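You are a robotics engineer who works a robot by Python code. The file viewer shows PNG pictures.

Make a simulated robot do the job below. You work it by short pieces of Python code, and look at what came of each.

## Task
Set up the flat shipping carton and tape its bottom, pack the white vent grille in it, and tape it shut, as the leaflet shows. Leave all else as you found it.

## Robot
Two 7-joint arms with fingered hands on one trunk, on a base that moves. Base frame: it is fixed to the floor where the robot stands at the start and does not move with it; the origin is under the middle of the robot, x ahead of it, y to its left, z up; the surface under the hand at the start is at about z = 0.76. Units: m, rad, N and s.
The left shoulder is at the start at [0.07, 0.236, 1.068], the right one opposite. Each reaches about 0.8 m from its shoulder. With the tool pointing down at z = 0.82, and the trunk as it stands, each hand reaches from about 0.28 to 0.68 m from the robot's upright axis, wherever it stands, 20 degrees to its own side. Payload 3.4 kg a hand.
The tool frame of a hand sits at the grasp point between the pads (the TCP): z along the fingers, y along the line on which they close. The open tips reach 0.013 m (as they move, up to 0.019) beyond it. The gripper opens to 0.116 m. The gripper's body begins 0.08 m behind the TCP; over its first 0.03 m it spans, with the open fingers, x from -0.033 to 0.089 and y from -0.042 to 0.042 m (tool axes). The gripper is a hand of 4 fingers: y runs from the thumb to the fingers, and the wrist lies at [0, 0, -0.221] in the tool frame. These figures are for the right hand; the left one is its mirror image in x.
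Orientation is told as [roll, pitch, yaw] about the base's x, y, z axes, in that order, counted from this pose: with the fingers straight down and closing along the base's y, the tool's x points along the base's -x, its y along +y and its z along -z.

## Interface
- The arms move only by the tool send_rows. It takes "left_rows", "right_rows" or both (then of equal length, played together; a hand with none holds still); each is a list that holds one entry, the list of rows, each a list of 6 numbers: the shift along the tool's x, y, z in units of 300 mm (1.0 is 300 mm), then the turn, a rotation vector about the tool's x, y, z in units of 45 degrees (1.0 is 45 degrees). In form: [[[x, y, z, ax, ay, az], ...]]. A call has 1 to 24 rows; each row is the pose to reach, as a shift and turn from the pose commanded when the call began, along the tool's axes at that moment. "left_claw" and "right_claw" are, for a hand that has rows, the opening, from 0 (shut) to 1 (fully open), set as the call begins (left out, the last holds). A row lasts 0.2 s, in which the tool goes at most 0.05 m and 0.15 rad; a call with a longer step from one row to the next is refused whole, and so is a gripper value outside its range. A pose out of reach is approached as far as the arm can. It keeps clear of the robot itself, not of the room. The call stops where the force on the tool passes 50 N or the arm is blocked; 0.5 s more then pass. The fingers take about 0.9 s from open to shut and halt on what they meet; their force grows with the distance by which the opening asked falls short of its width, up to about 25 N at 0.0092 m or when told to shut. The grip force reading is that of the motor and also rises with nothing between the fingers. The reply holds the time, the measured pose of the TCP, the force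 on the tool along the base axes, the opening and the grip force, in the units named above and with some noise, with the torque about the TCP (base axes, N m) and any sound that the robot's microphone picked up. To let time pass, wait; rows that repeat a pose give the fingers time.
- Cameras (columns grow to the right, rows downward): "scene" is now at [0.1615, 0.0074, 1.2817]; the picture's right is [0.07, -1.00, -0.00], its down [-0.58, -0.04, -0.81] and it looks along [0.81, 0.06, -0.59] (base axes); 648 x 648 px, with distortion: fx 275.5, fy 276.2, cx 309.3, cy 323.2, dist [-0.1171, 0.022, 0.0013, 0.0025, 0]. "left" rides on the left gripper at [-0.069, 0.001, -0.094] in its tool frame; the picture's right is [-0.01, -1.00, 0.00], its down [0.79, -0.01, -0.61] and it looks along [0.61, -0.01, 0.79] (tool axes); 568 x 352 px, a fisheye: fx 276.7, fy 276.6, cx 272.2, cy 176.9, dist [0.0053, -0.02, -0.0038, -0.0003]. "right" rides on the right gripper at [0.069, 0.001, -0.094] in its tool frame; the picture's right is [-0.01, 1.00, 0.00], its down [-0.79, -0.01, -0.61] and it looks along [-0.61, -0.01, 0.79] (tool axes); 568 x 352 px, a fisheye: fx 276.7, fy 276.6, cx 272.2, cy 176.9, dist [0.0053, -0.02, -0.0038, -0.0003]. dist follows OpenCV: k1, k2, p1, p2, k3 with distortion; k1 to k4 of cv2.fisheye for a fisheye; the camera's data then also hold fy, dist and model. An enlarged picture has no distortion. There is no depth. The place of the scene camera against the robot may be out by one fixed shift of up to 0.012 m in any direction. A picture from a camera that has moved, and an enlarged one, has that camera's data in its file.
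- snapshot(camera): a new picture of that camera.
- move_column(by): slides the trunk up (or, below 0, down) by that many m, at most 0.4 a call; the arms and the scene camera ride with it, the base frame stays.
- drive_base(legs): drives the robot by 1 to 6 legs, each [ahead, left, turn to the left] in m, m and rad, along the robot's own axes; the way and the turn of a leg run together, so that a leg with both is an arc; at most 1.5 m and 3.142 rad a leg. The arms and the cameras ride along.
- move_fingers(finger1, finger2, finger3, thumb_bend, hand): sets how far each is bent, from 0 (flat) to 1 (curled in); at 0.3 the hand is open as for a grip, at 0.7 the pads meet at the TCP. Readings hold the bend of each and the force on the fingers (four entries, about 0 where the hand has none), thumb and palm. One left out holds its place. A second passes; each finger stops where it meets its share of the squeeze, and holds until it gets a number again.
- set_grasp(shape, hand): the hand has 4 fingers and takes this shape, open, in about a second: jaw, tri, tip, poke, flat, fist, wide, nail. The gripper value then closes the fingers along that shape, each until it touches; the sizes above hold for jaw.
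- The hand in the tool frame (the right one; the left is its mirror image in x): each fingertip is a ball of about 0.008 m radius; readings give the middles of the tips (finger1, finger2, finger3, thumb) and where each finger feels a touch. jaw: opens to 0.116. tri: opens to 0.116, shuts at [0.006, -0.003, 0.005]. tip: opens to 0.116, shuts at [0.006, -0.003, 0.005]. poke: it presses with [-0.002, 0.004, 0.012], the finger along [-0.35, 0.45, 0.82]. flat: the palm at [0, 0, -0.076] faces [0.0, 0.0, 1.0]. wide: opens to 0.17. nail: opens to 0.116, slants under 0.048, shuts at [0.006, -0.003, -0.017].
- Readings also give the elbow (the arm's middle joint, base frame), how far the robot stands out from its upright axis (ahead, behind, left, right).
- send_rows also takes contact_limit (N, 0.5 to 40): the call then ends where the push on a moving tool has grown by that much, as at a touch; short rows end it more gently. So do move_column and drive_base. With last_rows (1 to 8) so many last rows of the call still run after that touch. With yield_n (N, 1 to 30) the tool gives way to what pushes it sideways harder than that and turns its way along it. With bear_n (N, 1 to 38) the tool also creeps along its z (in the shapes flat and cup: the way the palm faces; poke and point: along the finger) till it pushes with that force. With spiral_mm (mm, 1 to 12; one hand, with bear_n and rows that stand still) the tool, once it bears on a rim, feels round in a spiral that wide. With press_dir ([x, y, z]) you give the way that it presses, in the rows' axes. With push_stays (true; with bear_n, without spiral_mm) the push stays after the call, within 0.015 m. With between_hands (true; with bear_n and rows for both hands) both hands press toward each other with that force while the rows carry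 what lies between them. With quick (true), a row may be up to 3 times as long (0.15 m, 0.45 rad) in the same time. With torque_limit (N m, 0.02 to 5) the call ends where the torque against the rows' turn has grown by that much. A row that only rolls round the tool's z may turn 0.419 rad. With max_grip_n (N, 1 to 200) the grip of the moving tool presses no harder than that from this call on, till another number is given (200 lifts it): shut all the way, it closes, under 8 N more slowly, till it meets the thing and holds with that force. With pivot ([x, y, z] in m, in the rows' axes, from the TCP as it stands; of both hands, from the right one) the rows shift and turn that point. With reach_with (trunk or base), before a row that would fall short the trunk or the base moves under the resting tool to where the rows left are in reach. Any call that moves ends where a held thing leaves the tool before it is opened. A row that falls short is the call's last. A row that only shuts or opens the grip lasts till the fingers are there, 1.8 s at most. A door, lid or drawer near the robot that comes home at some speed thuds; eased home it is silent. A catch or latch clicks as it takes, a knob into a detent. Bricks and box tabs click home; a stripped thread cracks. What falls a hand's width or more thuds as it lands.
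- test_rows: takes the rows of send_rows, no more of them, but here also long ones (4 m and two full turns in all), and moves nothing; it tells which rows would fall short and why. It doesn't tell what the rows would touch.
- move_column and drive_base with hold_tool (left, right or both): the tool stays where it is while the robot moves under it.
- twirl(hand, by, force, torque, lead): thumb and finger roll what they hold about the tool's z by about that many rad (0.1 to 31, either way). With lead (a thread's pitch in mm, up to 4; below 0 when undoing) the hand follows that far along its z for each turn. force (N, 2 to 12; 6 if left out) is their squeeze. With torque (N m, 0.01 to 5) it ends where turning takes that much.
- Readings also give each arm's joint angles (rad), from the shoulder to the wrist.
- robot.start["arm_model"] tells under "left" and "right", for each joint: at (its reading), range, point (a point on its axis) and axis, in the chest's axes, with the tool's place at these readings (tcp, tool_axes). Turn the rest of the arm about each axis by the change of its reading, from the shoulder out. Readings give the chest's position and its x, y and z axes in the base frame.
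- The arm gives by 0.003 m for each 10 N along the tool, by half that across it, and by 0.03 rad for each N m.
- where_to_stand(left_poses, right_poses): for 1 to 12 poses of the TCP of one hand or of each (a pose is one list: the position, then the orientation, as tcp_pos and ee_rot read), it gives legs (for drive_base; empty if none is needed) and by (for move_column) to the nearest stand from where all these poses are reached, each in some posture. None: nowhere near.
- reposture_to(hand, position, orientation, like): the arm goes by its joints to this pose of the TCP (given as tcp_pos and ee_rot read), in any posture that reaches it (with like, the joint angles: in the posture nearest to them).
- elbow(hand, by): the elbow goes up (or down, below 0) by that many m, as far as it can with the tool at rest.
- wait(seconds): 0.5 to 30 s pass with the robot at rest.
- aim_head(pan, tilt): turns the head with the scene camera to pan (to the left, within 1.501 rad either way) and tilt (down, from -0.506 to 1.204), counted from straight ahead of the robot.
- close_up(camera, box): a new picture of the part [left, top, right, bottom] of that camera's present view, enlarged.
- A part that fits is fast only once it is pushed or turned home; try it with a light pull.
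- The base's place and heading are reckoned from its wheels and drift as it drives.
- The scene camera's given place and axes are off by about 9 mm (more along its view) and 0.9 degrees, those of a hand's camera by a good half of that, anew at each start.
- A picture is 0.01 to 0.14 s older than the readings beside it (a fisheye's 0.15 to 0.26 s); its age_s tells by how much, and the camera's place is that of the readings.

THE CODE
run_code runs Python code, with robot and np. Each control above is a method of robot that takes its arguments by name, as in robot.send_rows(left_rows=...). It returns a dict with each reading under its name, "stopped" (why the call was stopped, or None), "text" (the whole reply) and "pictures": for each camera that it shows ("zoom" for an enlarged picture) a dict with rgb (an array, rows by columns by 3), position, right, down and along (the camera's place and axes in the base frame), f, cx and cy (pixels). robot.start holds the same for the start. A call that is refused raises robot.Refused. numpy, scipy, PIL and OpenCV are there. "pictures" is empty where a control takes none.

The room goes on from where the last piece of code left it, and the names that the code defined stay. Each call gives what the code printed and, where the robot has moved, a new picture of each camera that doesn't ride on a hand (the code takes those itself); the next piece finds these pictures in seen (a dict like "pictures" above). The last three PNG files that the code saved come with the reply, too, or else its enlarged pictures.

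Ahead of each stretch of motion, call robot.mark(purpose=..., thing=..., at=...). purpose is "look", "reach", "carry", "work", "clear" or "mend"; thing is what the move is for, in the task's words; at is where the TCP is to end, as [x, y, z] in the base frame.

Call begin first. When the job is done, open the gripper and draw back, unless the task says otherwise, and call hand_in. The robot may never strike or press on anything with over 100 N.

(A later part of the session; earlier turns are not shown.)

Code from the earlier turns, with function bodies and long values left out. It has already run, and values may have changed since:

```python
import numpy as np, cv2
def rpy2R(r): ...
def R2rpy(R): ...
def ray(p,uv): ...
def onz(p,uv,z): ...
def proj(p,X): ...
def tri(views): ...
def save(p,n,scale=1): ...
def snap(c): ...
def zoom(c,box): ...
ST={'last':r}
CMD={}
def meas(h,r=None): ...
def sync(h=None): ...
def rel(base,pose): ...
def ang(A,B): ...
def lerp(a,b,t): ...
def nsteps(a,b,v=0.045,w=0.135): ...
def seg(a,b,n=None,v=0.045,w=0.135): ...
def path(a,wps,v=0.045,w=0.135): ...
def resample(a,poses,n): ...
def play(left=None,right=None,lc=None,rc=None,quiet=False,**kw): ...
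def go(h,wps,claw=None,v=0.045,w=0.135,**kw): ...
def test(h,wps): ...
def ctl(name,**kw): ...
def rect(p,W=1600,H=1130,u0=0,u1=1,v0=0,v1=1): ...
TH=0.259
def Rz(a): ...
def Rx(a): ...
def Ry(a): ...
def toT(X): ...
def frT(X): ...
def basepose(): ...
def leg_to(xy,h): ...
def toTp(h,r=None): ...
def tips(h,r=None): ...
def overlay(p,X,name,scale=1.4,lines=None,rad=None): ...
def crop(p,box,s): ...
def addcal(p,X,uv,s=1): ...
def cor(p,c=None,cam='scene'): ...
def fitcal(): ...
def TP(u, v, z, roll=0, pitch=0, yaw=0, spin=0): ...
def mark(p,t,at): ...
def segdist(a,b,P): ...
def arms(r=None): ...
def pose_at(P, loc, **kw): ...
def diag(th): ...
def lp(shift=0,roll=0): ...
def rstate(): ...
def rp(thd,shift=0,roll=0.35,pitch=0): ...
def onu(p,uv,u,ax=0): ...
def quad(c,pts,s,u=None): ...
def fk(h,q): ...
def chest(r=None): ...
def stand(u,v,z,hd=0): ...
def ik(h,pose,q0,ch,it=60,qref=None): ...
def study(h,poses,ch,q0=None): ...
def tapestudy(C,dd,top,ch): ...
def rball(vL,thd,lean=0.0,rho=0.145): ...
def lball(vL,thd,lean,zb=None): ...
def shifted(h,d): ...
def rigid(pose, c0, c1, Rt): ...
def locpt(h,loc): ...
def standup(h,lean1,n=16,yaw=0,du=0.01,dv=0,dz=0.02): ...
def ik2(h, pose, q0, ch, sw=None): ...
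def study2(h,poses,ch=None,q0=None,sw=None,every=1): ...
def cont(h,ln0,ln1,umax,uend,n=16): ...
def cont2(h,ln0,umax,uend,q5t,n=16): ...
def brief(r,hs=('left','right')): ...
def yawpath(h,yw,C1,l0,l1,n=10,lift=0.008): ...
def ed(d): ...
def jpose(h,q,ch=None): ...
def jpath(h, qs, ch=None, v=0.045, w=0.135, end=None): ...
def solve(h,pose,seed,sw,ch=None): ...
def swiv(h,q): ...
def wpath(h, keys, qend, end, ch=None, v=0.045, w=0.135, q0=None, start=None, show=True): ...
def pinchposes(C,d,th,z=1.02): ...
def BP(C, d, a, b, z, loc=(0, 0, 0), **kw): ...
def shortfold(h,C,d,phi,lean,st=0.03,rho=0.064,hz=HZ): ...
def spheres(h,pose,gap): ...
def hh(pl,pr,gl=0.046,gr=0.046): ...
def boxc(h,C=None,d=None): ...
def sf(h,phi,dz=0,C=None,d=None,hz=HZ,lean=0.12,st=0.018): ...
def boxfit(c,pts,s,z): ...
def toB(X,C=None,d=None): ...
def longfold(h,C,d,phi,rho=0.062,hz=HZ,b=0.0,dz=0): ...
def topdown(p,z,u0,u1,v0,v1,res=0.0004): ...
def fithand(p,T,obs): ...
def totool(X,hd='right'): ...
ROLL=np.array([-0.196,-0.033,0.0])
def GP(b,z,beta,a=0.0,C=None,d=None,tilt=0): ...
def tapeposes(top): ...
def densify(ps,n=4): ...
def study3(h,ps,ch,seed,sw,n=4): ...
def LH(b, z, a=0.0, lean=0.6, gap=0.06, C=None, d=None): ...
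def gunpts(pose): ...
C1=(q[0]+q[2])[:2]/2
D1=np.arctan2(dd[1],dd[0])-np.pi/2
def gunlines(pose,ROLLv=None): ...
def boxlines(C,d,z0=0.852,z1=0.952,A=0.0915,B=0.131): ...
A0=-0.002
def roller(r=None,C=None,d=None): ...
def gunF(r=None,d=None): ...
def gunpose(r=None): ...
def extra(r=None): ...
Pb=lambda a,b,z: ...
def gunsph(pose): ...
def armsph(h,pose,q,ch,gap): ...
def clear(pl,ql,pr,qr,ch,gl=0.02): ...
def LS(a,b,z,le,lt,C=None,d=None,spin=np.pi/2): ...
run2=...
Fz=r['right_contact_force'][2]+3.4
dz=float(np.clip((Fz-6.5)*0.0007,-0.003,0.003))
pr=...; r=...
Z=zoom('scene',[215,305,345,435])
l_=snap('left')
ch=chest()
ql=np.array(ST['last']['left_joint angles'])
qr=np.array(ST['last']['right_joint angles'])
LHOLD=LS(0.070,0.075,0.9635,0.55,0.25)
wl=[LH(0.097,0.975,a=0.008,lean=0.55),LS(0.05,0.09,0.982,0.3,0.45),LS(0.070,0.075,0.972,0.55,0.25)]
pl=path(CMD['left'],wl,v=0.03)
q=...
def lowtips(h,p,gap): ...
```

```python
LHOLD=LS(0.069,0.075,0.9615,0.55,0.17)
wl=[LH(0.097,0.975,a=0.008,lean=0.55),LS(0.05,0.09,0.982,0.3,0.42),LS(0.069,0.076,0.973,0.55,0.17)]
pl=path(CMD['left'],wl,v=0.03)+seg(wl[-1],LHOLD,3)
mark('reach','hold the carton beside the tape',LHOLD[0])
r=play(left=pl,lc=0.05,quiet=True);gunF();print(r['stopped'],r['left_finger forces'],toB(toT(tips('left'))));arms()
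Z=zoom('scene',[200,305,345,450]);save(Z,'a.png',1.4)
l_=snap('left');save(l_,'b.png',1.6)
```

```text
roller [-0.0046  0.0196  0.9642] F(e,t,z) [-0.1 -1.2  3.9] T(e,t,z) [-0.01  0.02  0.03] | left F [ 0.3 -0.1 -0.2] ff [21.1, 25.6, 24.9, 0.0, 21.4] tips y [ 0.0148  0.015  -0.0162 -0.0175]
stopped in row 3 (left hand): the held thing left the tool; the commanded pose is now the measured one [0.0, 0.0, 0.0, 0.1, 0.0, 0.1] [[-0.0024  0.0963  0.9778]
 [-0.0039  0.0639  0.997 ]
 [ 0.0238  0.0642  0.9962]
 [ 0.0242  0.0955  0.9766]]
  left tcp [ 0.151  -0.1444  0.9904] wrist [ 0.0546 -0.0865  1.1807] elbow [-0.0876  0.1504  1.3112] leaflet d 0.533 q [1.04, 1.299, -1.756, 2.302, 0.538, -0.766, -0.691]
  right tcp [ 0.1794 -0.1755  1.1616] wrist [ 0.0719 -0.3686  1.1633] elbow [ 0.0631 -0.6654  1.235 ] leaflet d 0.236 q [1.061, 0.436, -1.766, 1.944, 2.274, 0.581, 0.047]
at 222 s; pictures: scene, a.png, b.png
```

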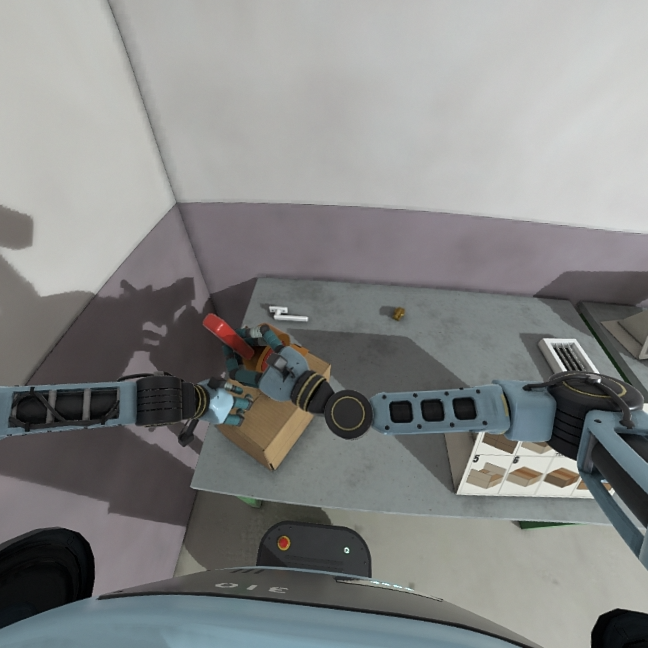

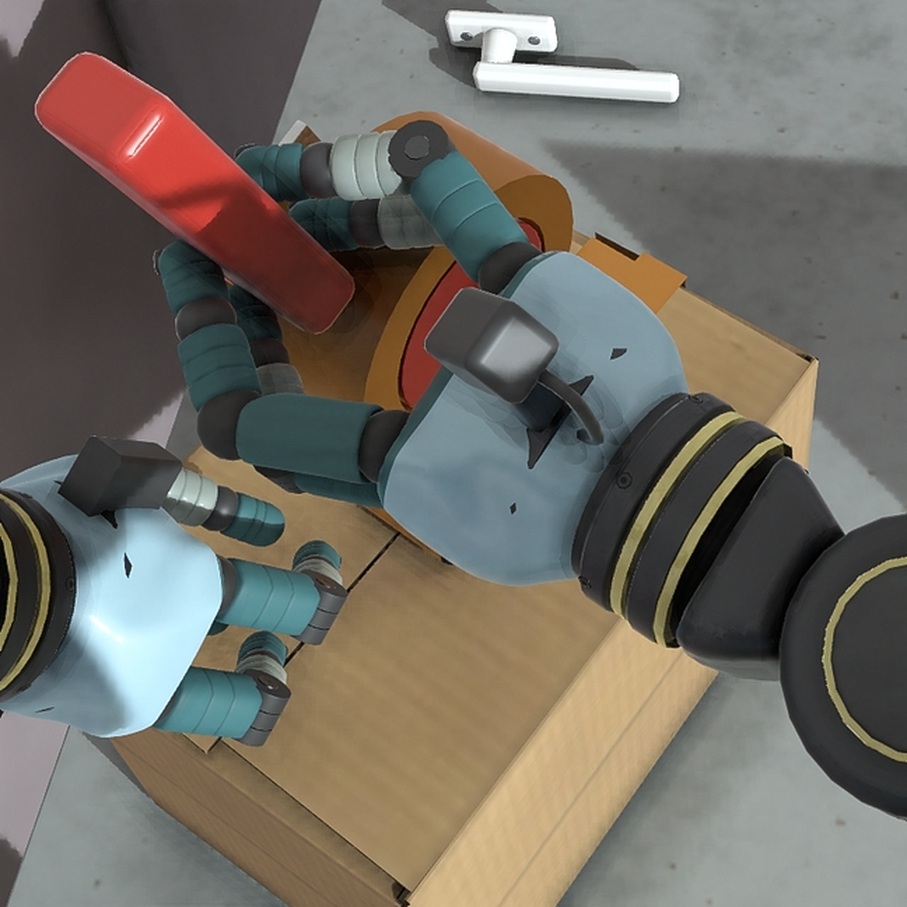

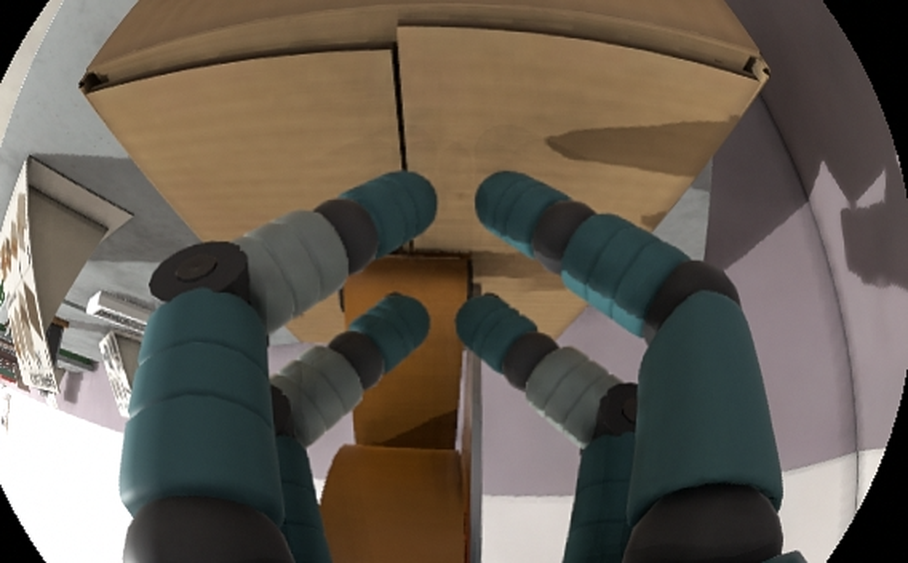

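```python
pl=path(CMD['left'],wl[1:],v=0.03)+seg(wl[-1],LHOLD,3)
r=play(left=pl,lc=0.05,quiet=True);gunF();print(r['stopped'],r['left_finger forces'],toB(toT(tips('left'))))
if not r['stopped'] and r['left_contact_force'][2]>5:
    mark('work','tape the carton bottom: step back for the run-out',meas('right')[0])
    lg=leg_to(frT([-0.345,-0.325,0]),basepose()[2]);print(lg)
    r=ctl('drive_base',legs=[lg],hold_tool='both');print(r['stopped']);gunF();extra()
    for h in CMD: print(h,meas(h)[0]-CMD[h][0],ang(meas(h)[1],CMD[h][1]))
arms()
s=snap('scene');Z=zoom('scene',[200,270,345,415]);save(Z,'a.png',1.4)
l_=snap('left');save(l_,'b.png',1.6)
```

```text
roller [-0.004   0.0198  0.9645] F(e,t,z) [-0.1  0.1  1.6] T(e,t,z) [ 0.14  0.09 -0.05] | left F [ 1.8 -1.1  8.5] ff [22.1, 23.6, 26.4, 0.0, 20.1] tips y [ 0.0148  0.015  -0.0162 -0.0175]
None [0.0, 0.1, 0.0, 0.0, 8.8, 0.0] [[0.0606 0.076  0.9711]
 [0.0637 0.0383 0.9765]
 [0.082  0.0385 0.9637]
 [0.0752 0.076  0.9625]]
[-0.10860698101513921, 0.019319835367080145, 0.0]
None
  roller [-0.0047  0.0213  0.9654] F(e,t,z) [0.2 0.1 1.6] T(e,t,z) [0.16 0.06 0.  ] | left F [-0.5  0.1 17.6] ff [22.9, 23.1, 26.6, 0.1, 19.9] tips y [ 0.0148  0.015  -0.0162 -0.0175]
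left [-0.0014 -0.0017  0.0075] 0.0016003876343148925
right [-0.0012 -0.0017  0.0063] 0.013766279275678478
  left tcp [ 0.2016 -0.1035  0.9751] wrist [0.2238 0.014  1.161 ] elbow [-0.0568  0.0479  1.2778] leaflet d 0.575 q [1.187, 0.613, -1.588, 0.822, 2.11, -1.229, -2.033]
  right tcp [ 0.1772 -0.1753  1.1628] wrist [ 0.0705 -0.3689  1.1638] elbow [-0.0587 -0.6414  1.2238] leaflet d 0.295 q [0.979, 0.412, -1.501, 1.606, 1.859, 0.215, 0.459]
at 227 s; pictures: scene, a.png, b.png
```

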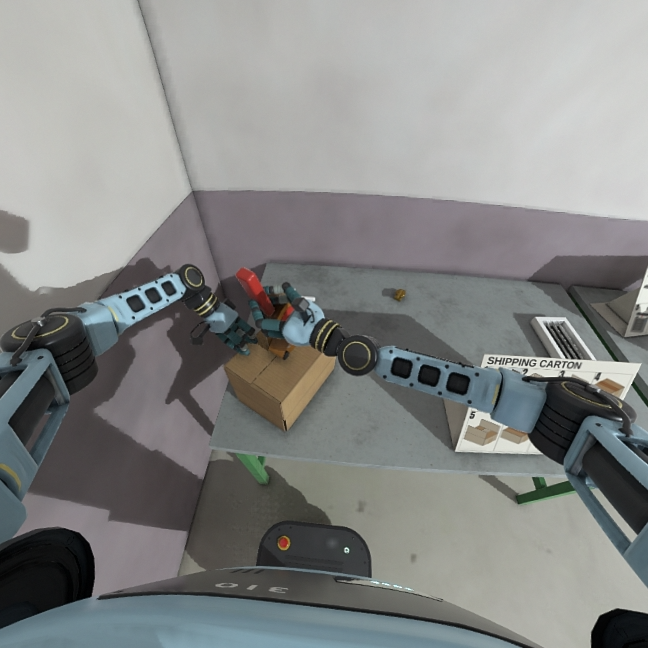

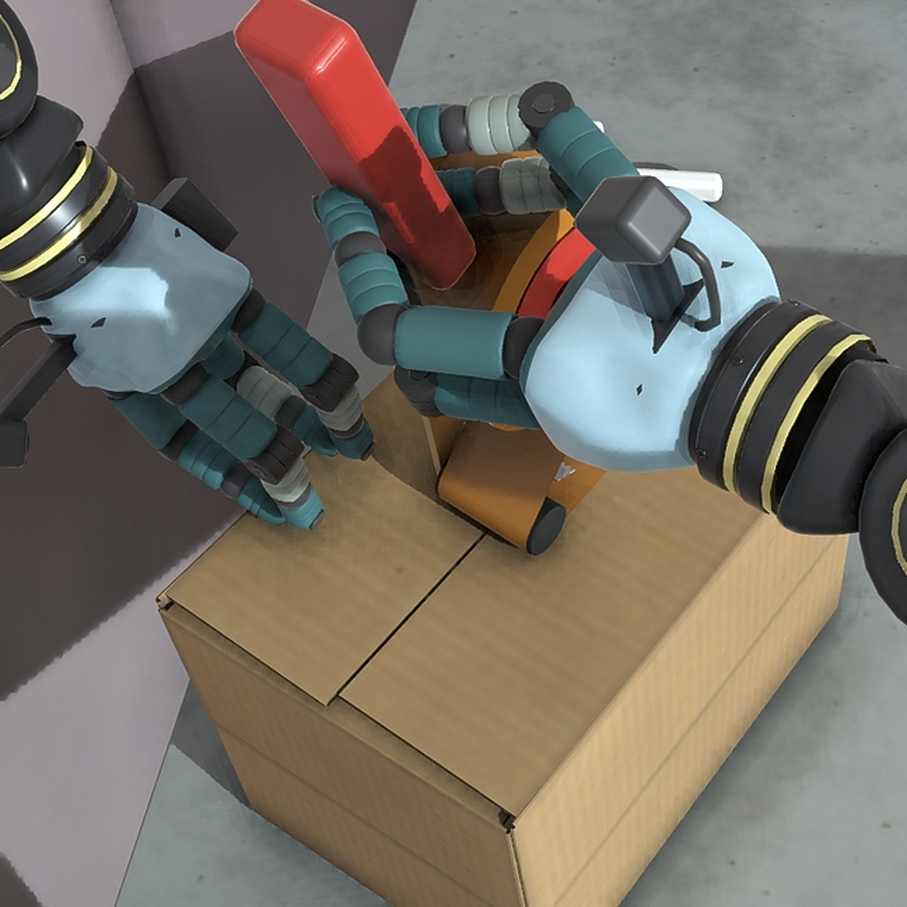

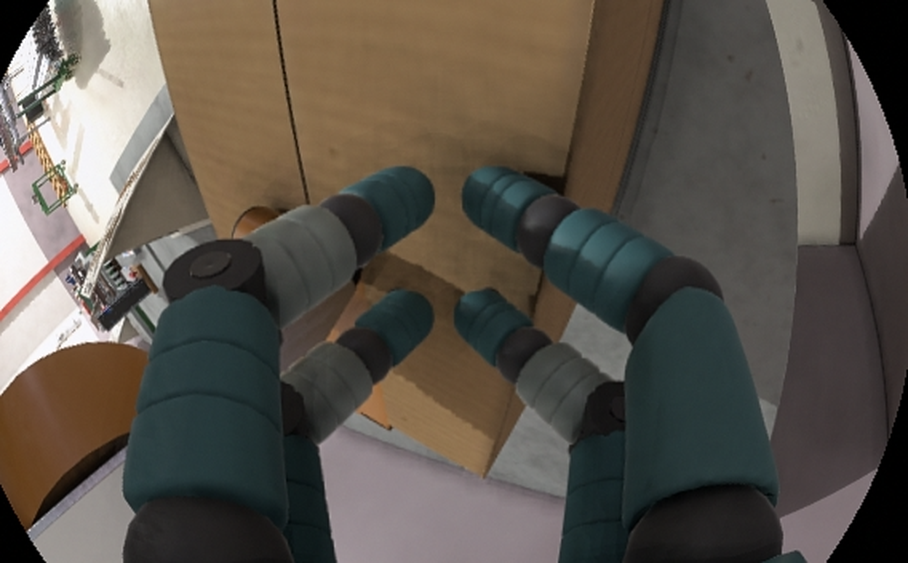

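```python
Zc=cor(Z)
print(toB(toT(onz(Zc,np.array([[512,824],[157,599],[336,699],[485,535]])/1.4,0.953))))
overlay(Zc,[frT([C1[0],C1[1],0.952])],'a.png',1.4,lines=boxlines(C1,D1)+gunlines(gunpose()))
p,R=meas('right');CMD['right']=(p-[0,0,0.0013],R);print(toB(toT(CMD['right'][0]+R@ROLL)))
p,R=meas('left');CMD['left']=(p-[0,0,0.006],R)
print(test('right',run2)[:400])
```

```text
[[-0.0941  0.1275  0.953 ]
 [ 0.09    0.1347  0.953 ]
 [-0.0033  0.1265  0.953 ]
 [-0.0025  0.0323  0.953 ]]
[[-0.0047  0.0213  0.9641]]
every row is in reach
right fingertips at the last pose, as now bent (base frame): [[0.346, 0.106, 1.11], [0.364, 0.101, 1.076], [0.337, 0.108, 1.062], [0.319, 0.112, 1.095]]
at 227 s; pictures: scene, a.png
```

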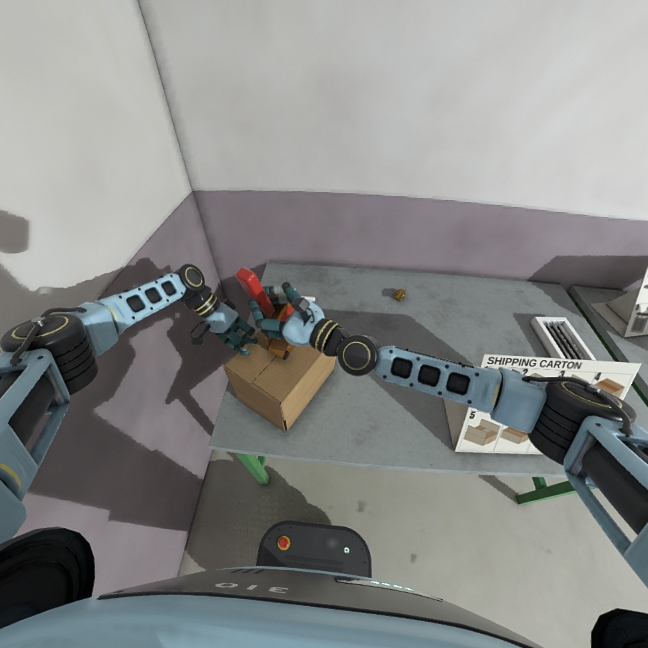

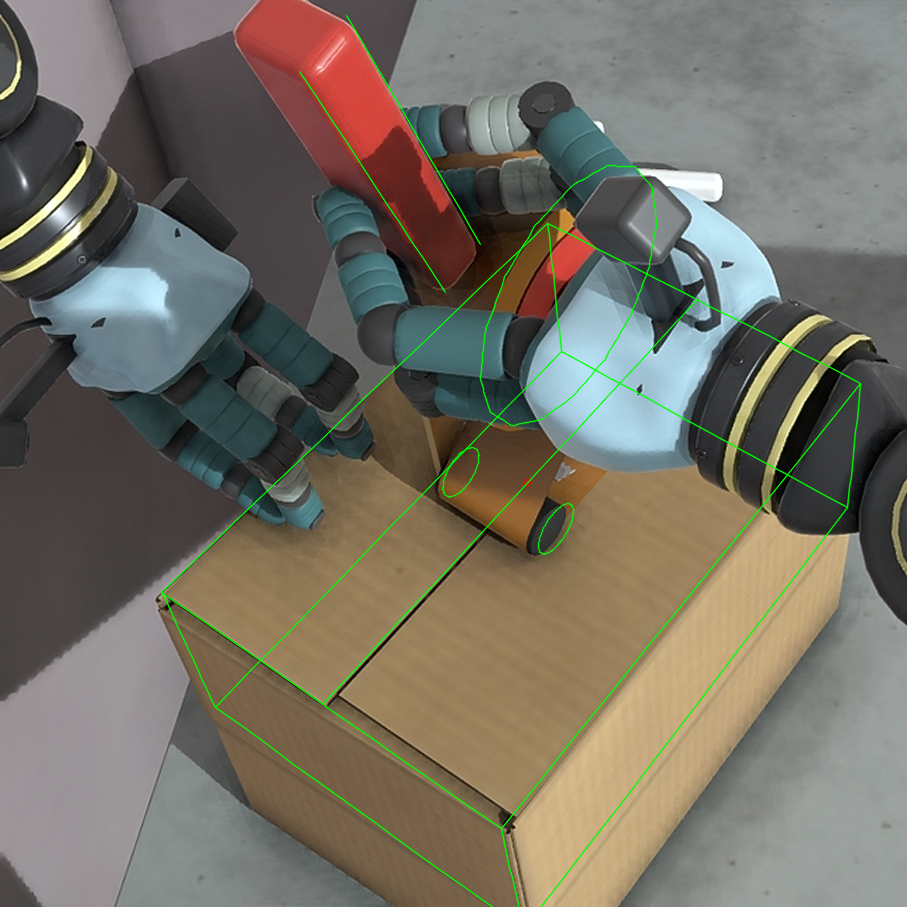

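```python
def GF(b,z,beta,F,a=None,C=None,d=None):
    # commanded pose that leaves the roller at (b,z) while F=(Ft,Fz) acts on it
    be=np.radians(beta);r=np.array([-0.196*np.cos(be)+0.033*np.sin(be),-0.196*np.sin(be)-0.033*np.cos(be)])
    tau=r[0]*F[1]-r[1]*F[0]+0.23*np.cos(be)
    de=0.15*np.sign(tau)*max(abs(tau)-0.08,0)
    dfl=de*np.array([-r[1],r[0]])+0.0006*np.array(F)
    return GP(b-dfl[0],z-dfl[1],beta,A0 if a is None else a,C,d)
A0=-0.004
ZT_=0.965;BE=0.133
top=[GF(0.021,ZT_,72,(-0.5,6.5))]+[GF(b,ZT_,be,(-1,6)) for b,be in zip(np.linspace(0.033,0.122,8),np.linspace(69,46,8))]
mark('work','tape the carton bottom with the tape gun',GF(0.145,0.897,20,(5.5,1))[0])
r=play(right=top,quiet=True);gunF();print(r['stopped'],r['right_joint angles']);gp=gunpose();print(toB(toT(gp[0]+gp[1]@ROLL)))
Z=zoom('scene',[200,300,330,430]);save(Z,'a.png',1.4)
l_=snap('left');save(l_,'b.png',1.6)
```

```text
roller [-0.0027  0.1331  0.956 ] F(e,t,z) [-0.4  0.6  4.8] T(e,t,z) [-0.45  0.04  0.  ] | left F [0.4 0.3 5.3] ff [19.2, 28.3, 22.5, 0.0, 23.6] tips y [ 0.0148  0.0167 -0.0144 -0.0175]
None [0.976, 0.091, -1.923, 1.738, 2.234, 0.813, -0.457]
[[-0.0027  0.1234  0.9636]]
at 230 s; pictures: scene, a.png, b.png
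```

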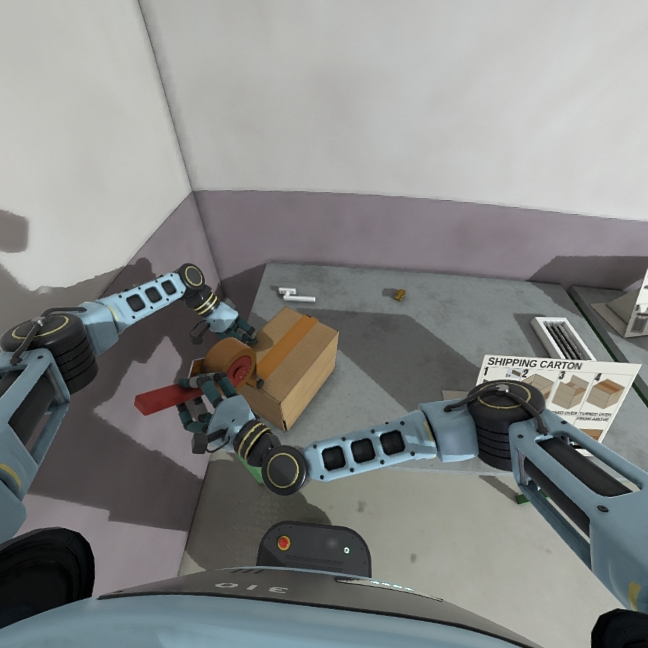

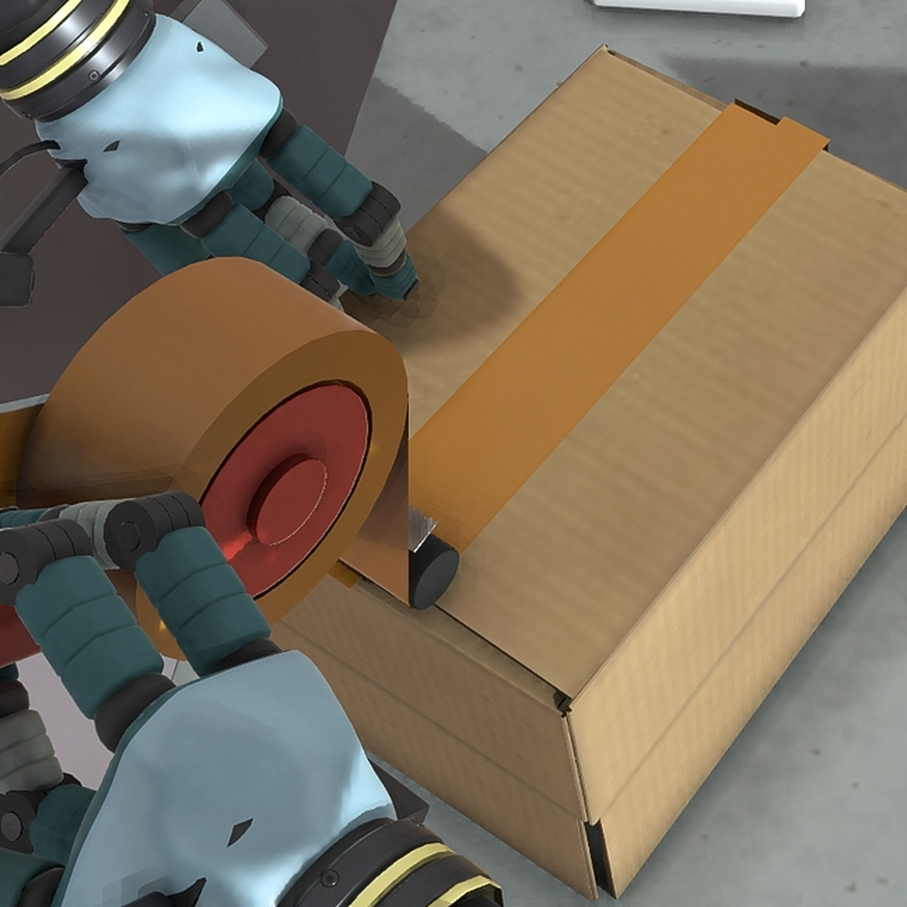

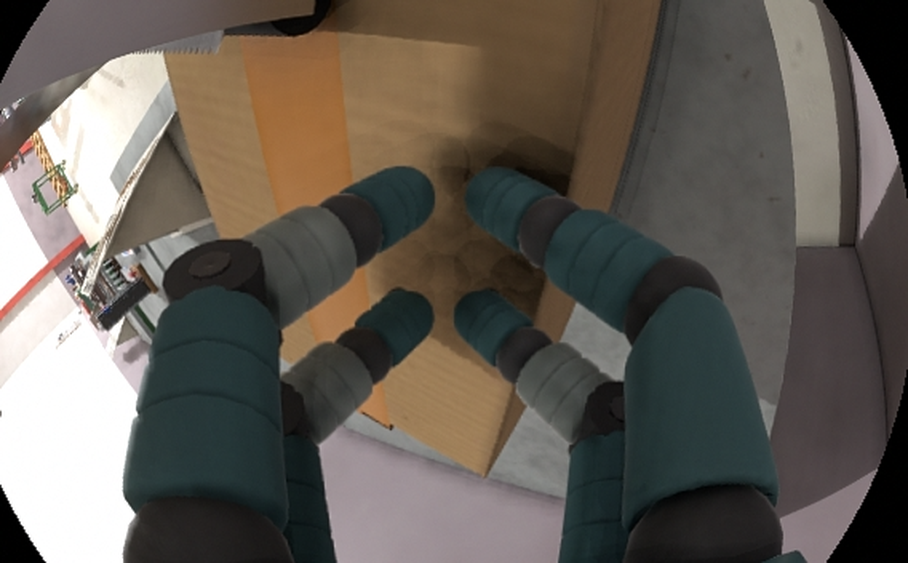

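```python
cs=[]
for ph,be in [(0,43),(22,39),(45,34),(68,29),(90,25)]:
    f=np.radians(ph);n=np.array([np.sin(f),np.cos(f)]);tg=np.array([np.cos(f),-np.sin(f)])
    P=np.array([BE-0.001,0.952])+0.012*n
    cs.append(GF(P[0],P[1],be,5.5*n-1*tg))
cs+=[GF(BE+0.011,0.940,22,(5.5,1)),GF(BE+0.011,0.928,21,(5.5,1))]
pl=seg(CMD['left'],shifted('left',[0,0,-0.0045]),2);pl+=[pl[-1]]*(len(cs)-2)
print(test('right',cs)[:100])
r=play(left=pl,right=cs,quiet=True);gunF();print(r['stopped'],r['right_joint angles']);gp=gunpose();print(toB(toT(gp[0]+gp[1]@ROLL)))
Z=zoom('scene',[200,320,320,440]);save(Z,'a.png',1.4)
l_=snap('left');save(l_,'b.png',1.6)
```

```text
every row is in reach
right fingertips at the last pose, as now bent (base frame): [[0.232, 0.133, 1
  roller [-0.0034  0.1302  0.9478] F(e,t,z) [-1.1  1.   5.2] T(e,t,z) [-0.65 -0.02  0.  ] | left F [ 0.7 -0.8  9.8] ff [18.9, 29.5, 21.2, 0.0, 25.7] tips y [ 0.0143  0.0167 -0.0144 -0.017 ]
None [0.857, -0.113, -2.112, 1.459, 2.091, 0.949, -0.714]
[[-0.0035  0.1246  0.9589]]
at 232 s; pictures: scene, a.png, b.png
```

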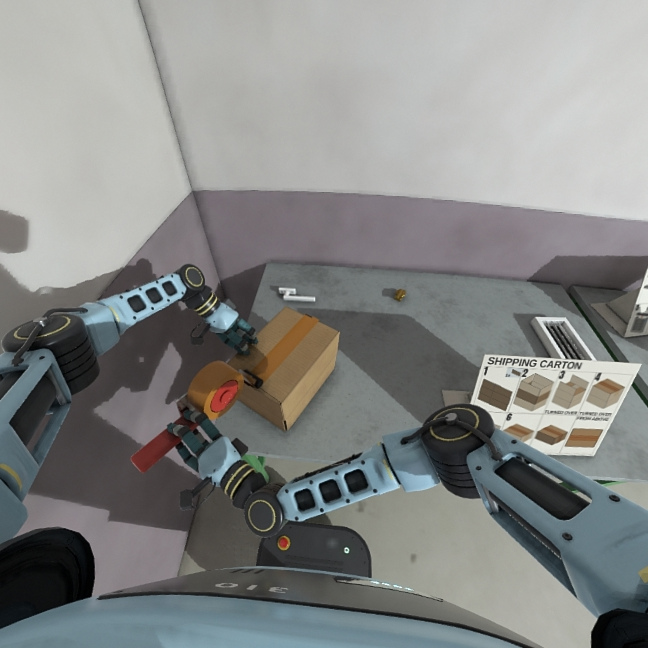

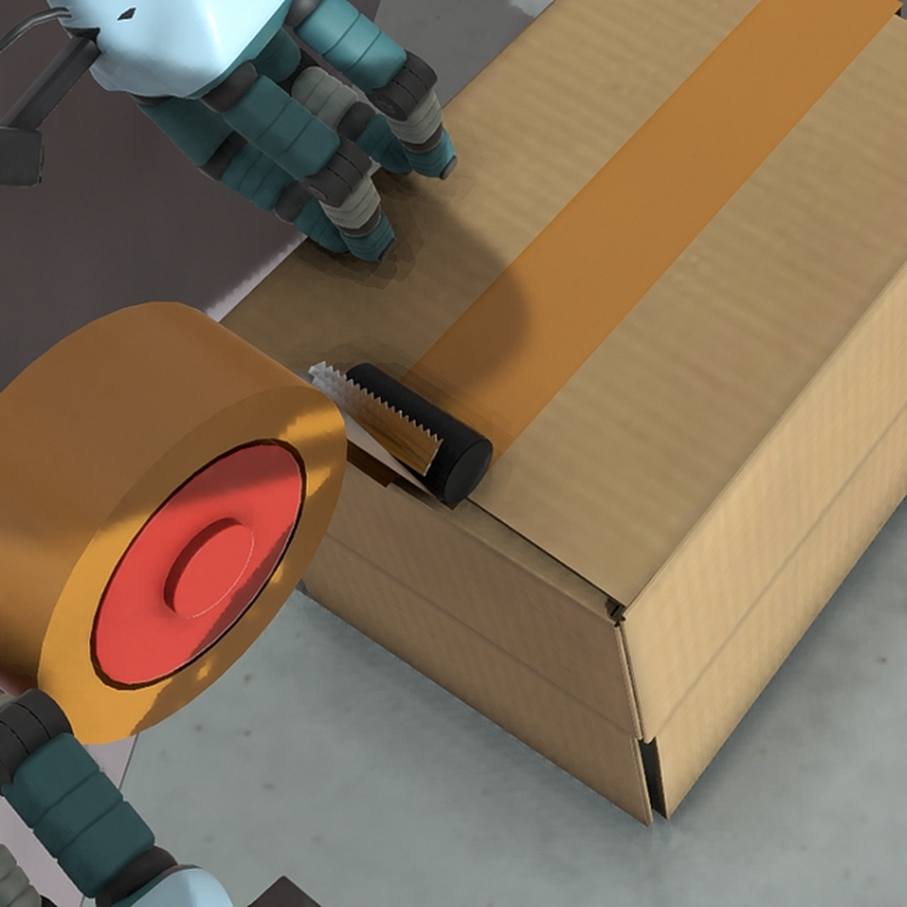

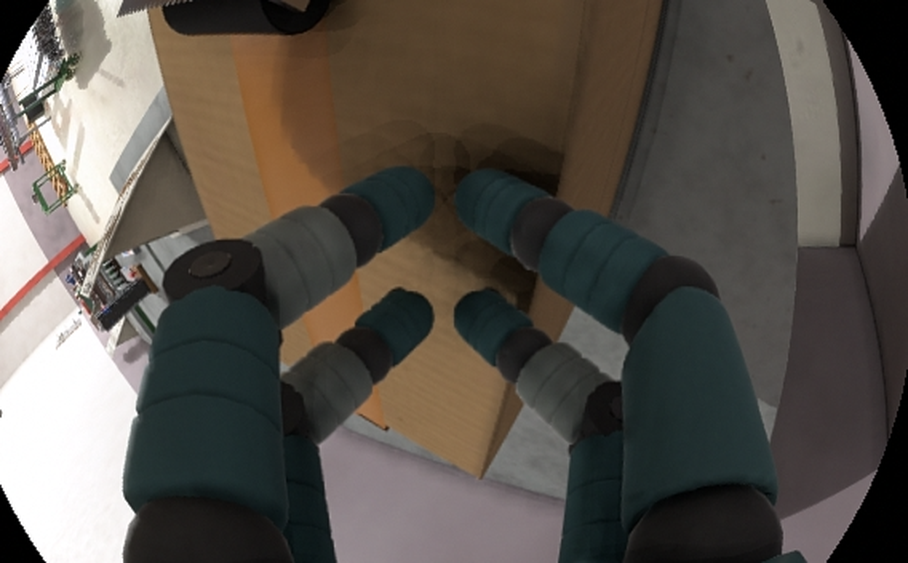

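```python
print(toB(toT(CMD['right'][0]+CMD['right'][1]@ROLL)))
cs=[GP(0.146,0.940,21,A0),GP(0.152,0.944,21,A0),GP(0.152,0.944,21,A0),GP(0.145,0.942,21,A0),GP(0.138,0.941,21,A0),GP(0.135,0.938,21,A0),GP(0.135,0.938,21,A0)]
pl=seg(CMD['left'],shifted('left',[0,0,-0.003]),2);pl+=[pl[-1]]*(len(cs)-2)
r=play(left=pl,right=cs,quiet=True);gunF();print(r['stopped'],r['right_joint angles']);gp=gunpose();print(toB(toT(gp[0]+gp[1]@ROLL)))
Z=zoom('scene',[210,340,300,430]);save(Z,'a.png',1.4)
l_=snap('left');save(l_,'b.png',1.6)
```

```text
[[-0.004   0.1328  0.9407]]
  roller [-0.0029  0.1379  0.9369] F(e,t,z) [-0.6  4.1  0.1] T(e,t,z) [0.78 0.01 0.01] | left F [ 0.2 -1.4 17.5] ff [24.9, 20.1, 30.2, 0.0, 20.1] tips y [ 0.0149  0.0136 -0.0183 -0.0159]
None [0.85, -0.119, -2.117, 1.449, 2.089, 0.948, -0.667]
[[-0.0029  0.1443  0.9272]]
at 234 s; pictures: scene, a.png, b.png
```

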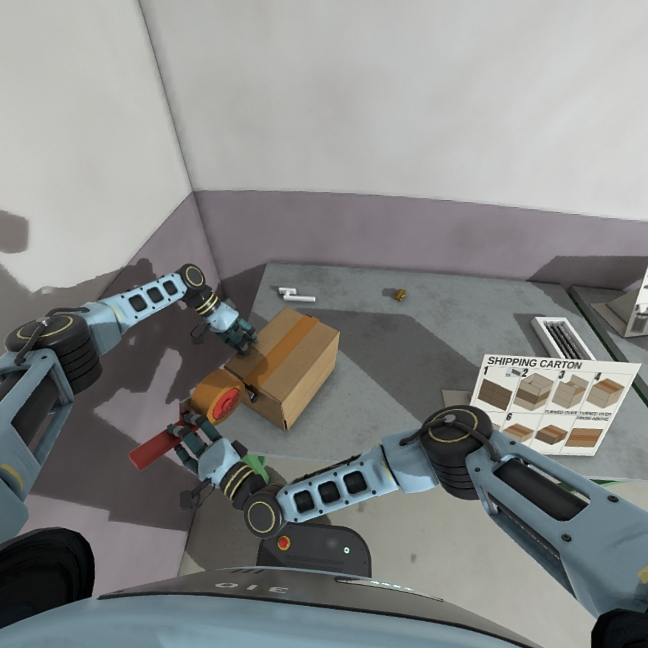

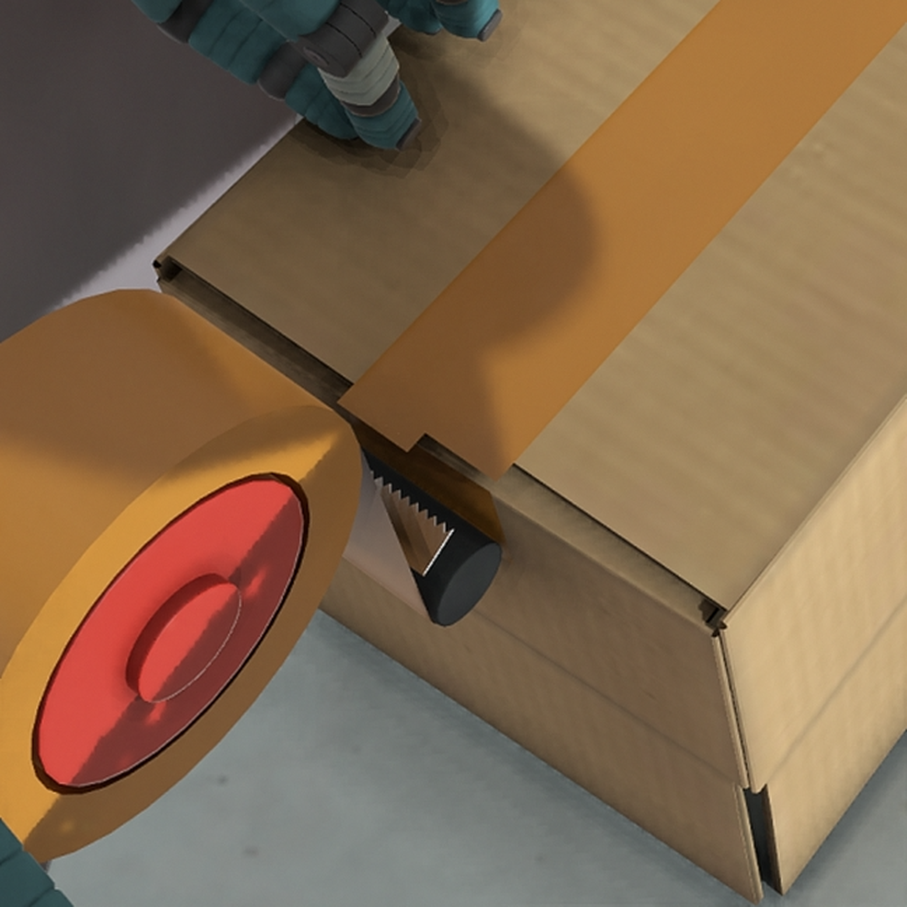

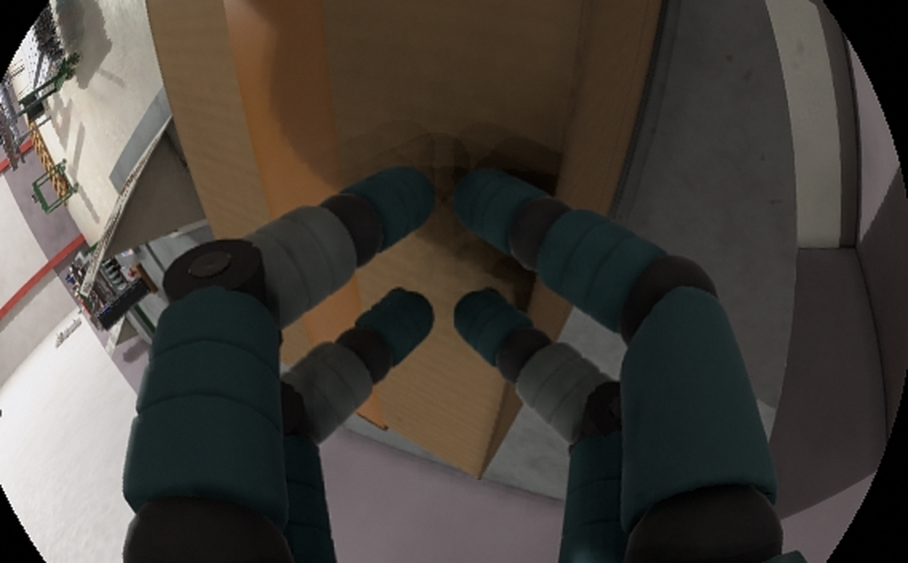

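```python
cs=path(CMD['right'],[GP(0.1335,0.905,21,A0)],v=0.009)
r=play(right=cs,quiet=True);gunF();print(r['stopped'],r['right_joint angles']);gp=gunpose();print(toB(toT(gp[0]+gp[1]@ROLL)))
Z=zoom('scene',[210,350,300,440]);save(Z,'a.png',1.4)
mark('work','cut the tape on the blade',GP(0.14,0.897,50,A0)[0])
cs=path(CMD['right'],[GP(0.134,0.901,36,A0),GP(0.136,0.898,48,A0)],v=0.03,w=0.1)
r=play(right=cs,quiet=True);gunF();print(r['stopped'],r['right_joint angles']);extra();gp=gunpose();print(toB(toT(gp[0]+gp[1]@ROLL)))
Z=zoom('scene',[210,340,300,430]);save(Z,'b.png',1.4)
l_=snap('left');save(l_,'c.png',1.6)
```

```text
roller [-0.0028  0.1376  0.9009] F(e,t,z) [-0.8  4.  -0.6] T(e,t,z) [ 0.81 -0.01  0.04] | left F [ 0.3 -1.1 18.2] ff [25.0, 19.7, 29.8, 0.0, 20.1] tips y [ 0.0149  0.0113 -0.0193 -0.0159]
None [0.766, -0.14, -2.128, 1.299, 1.967, 0.92, -0.559]
[[-0.0028  0.1494  0.8834]]
  roller [-0.0028  0.1375  0.8983] F(e,t,z) [-0.2  2.8 -0.2] T(e,t,z) [0.5  0.02 0.06] | left F [ 0.8  0.2 20.7] ff [23.7, 21.8, 28.7, 0.0, 20.6] tips y [ 0.0149  0.0126 -0.0176 -0.0159]
None [0.88, 0.077, -1.946, 1.567, 2.028, 0.766, -0.227]
[[-0.0028  0.1483  0.8919]]
at 238 s; pictures: scene, a.png, b.png, c.png
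```

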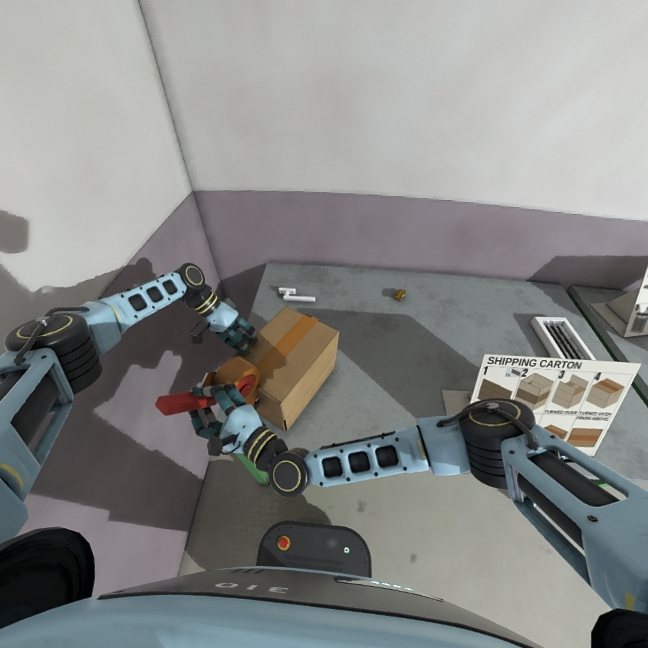

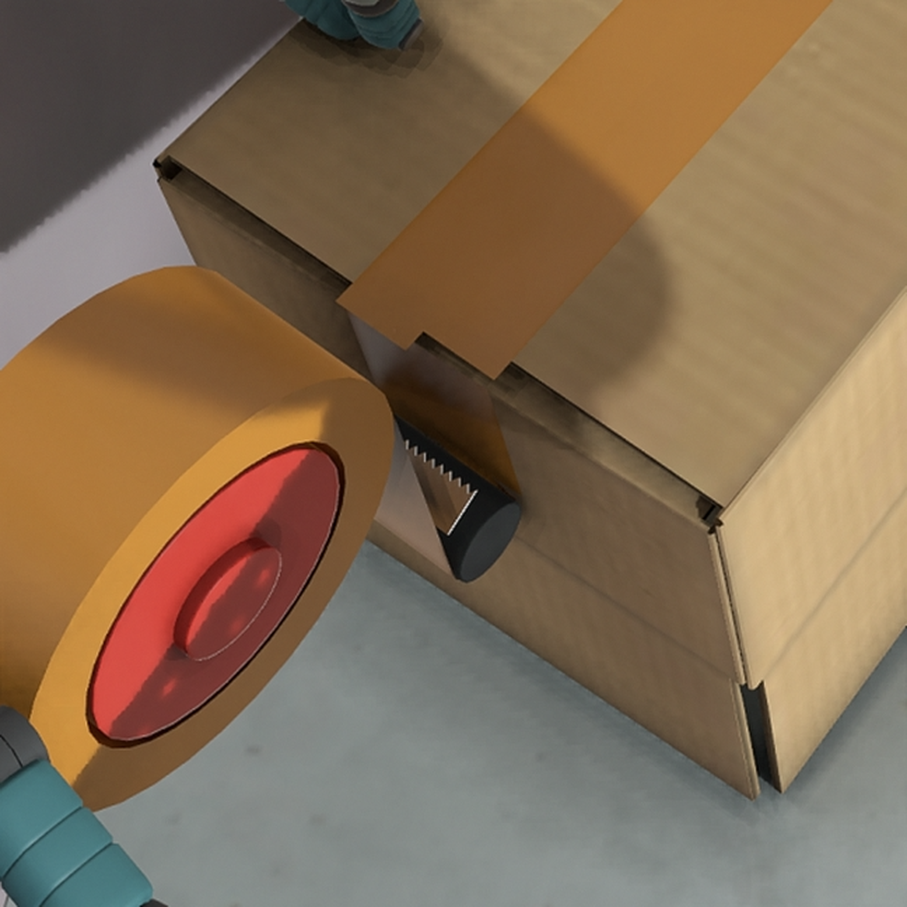

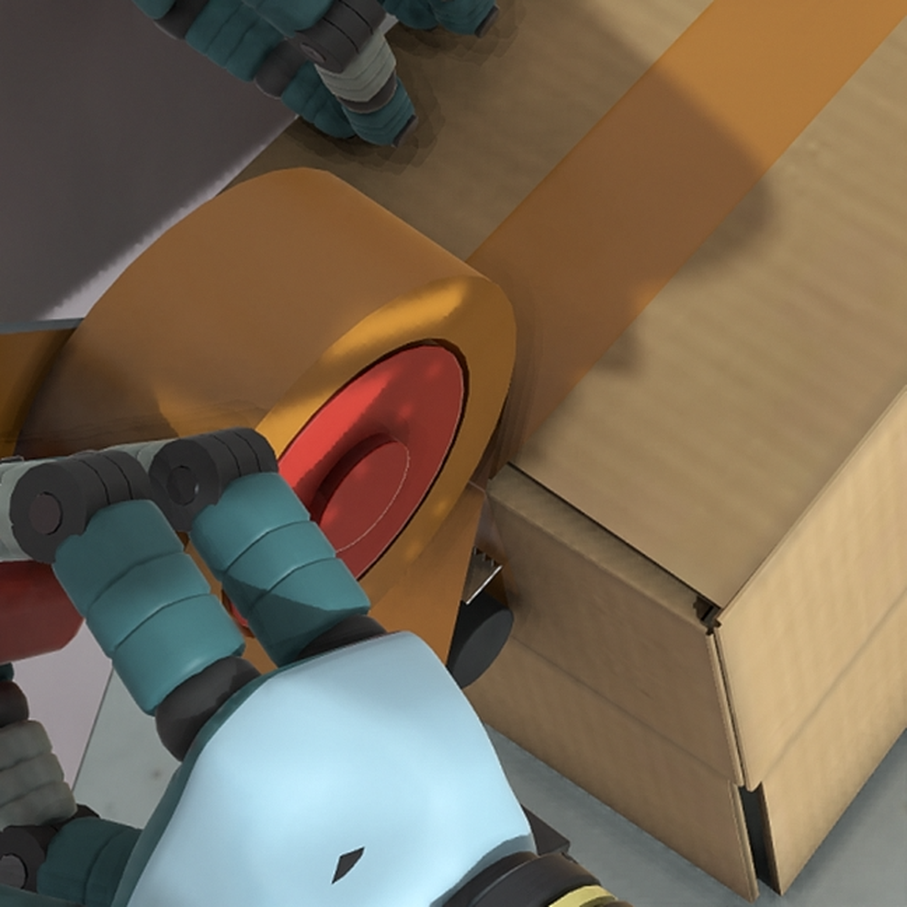

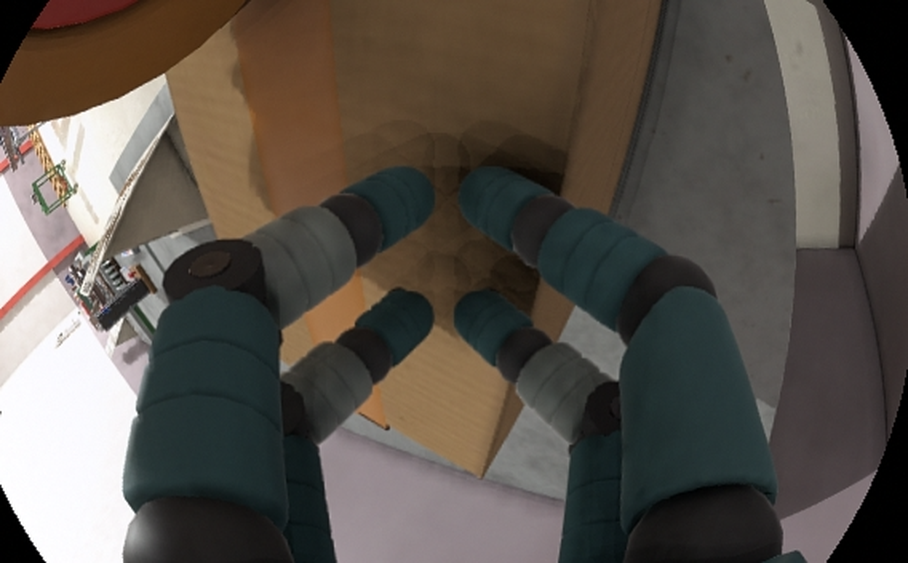

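```python
Z=zoom('scene',[245,380,275,410]);save(Z,'a.png',1.4)
Zc=cor(Z);gp=gunpose()
overlay(Zc,[gp[0]+gp[1]@(ROLL+[0.0136,0.0269,-0.025])],'b.png',1.4,lines=boxlines(C1,D1)+gunlines(gp))
r_=snap('right');save(r_,'c.png',1.6)
```

```text
at 238 s; pictures: a.png, b.png, c.png
```

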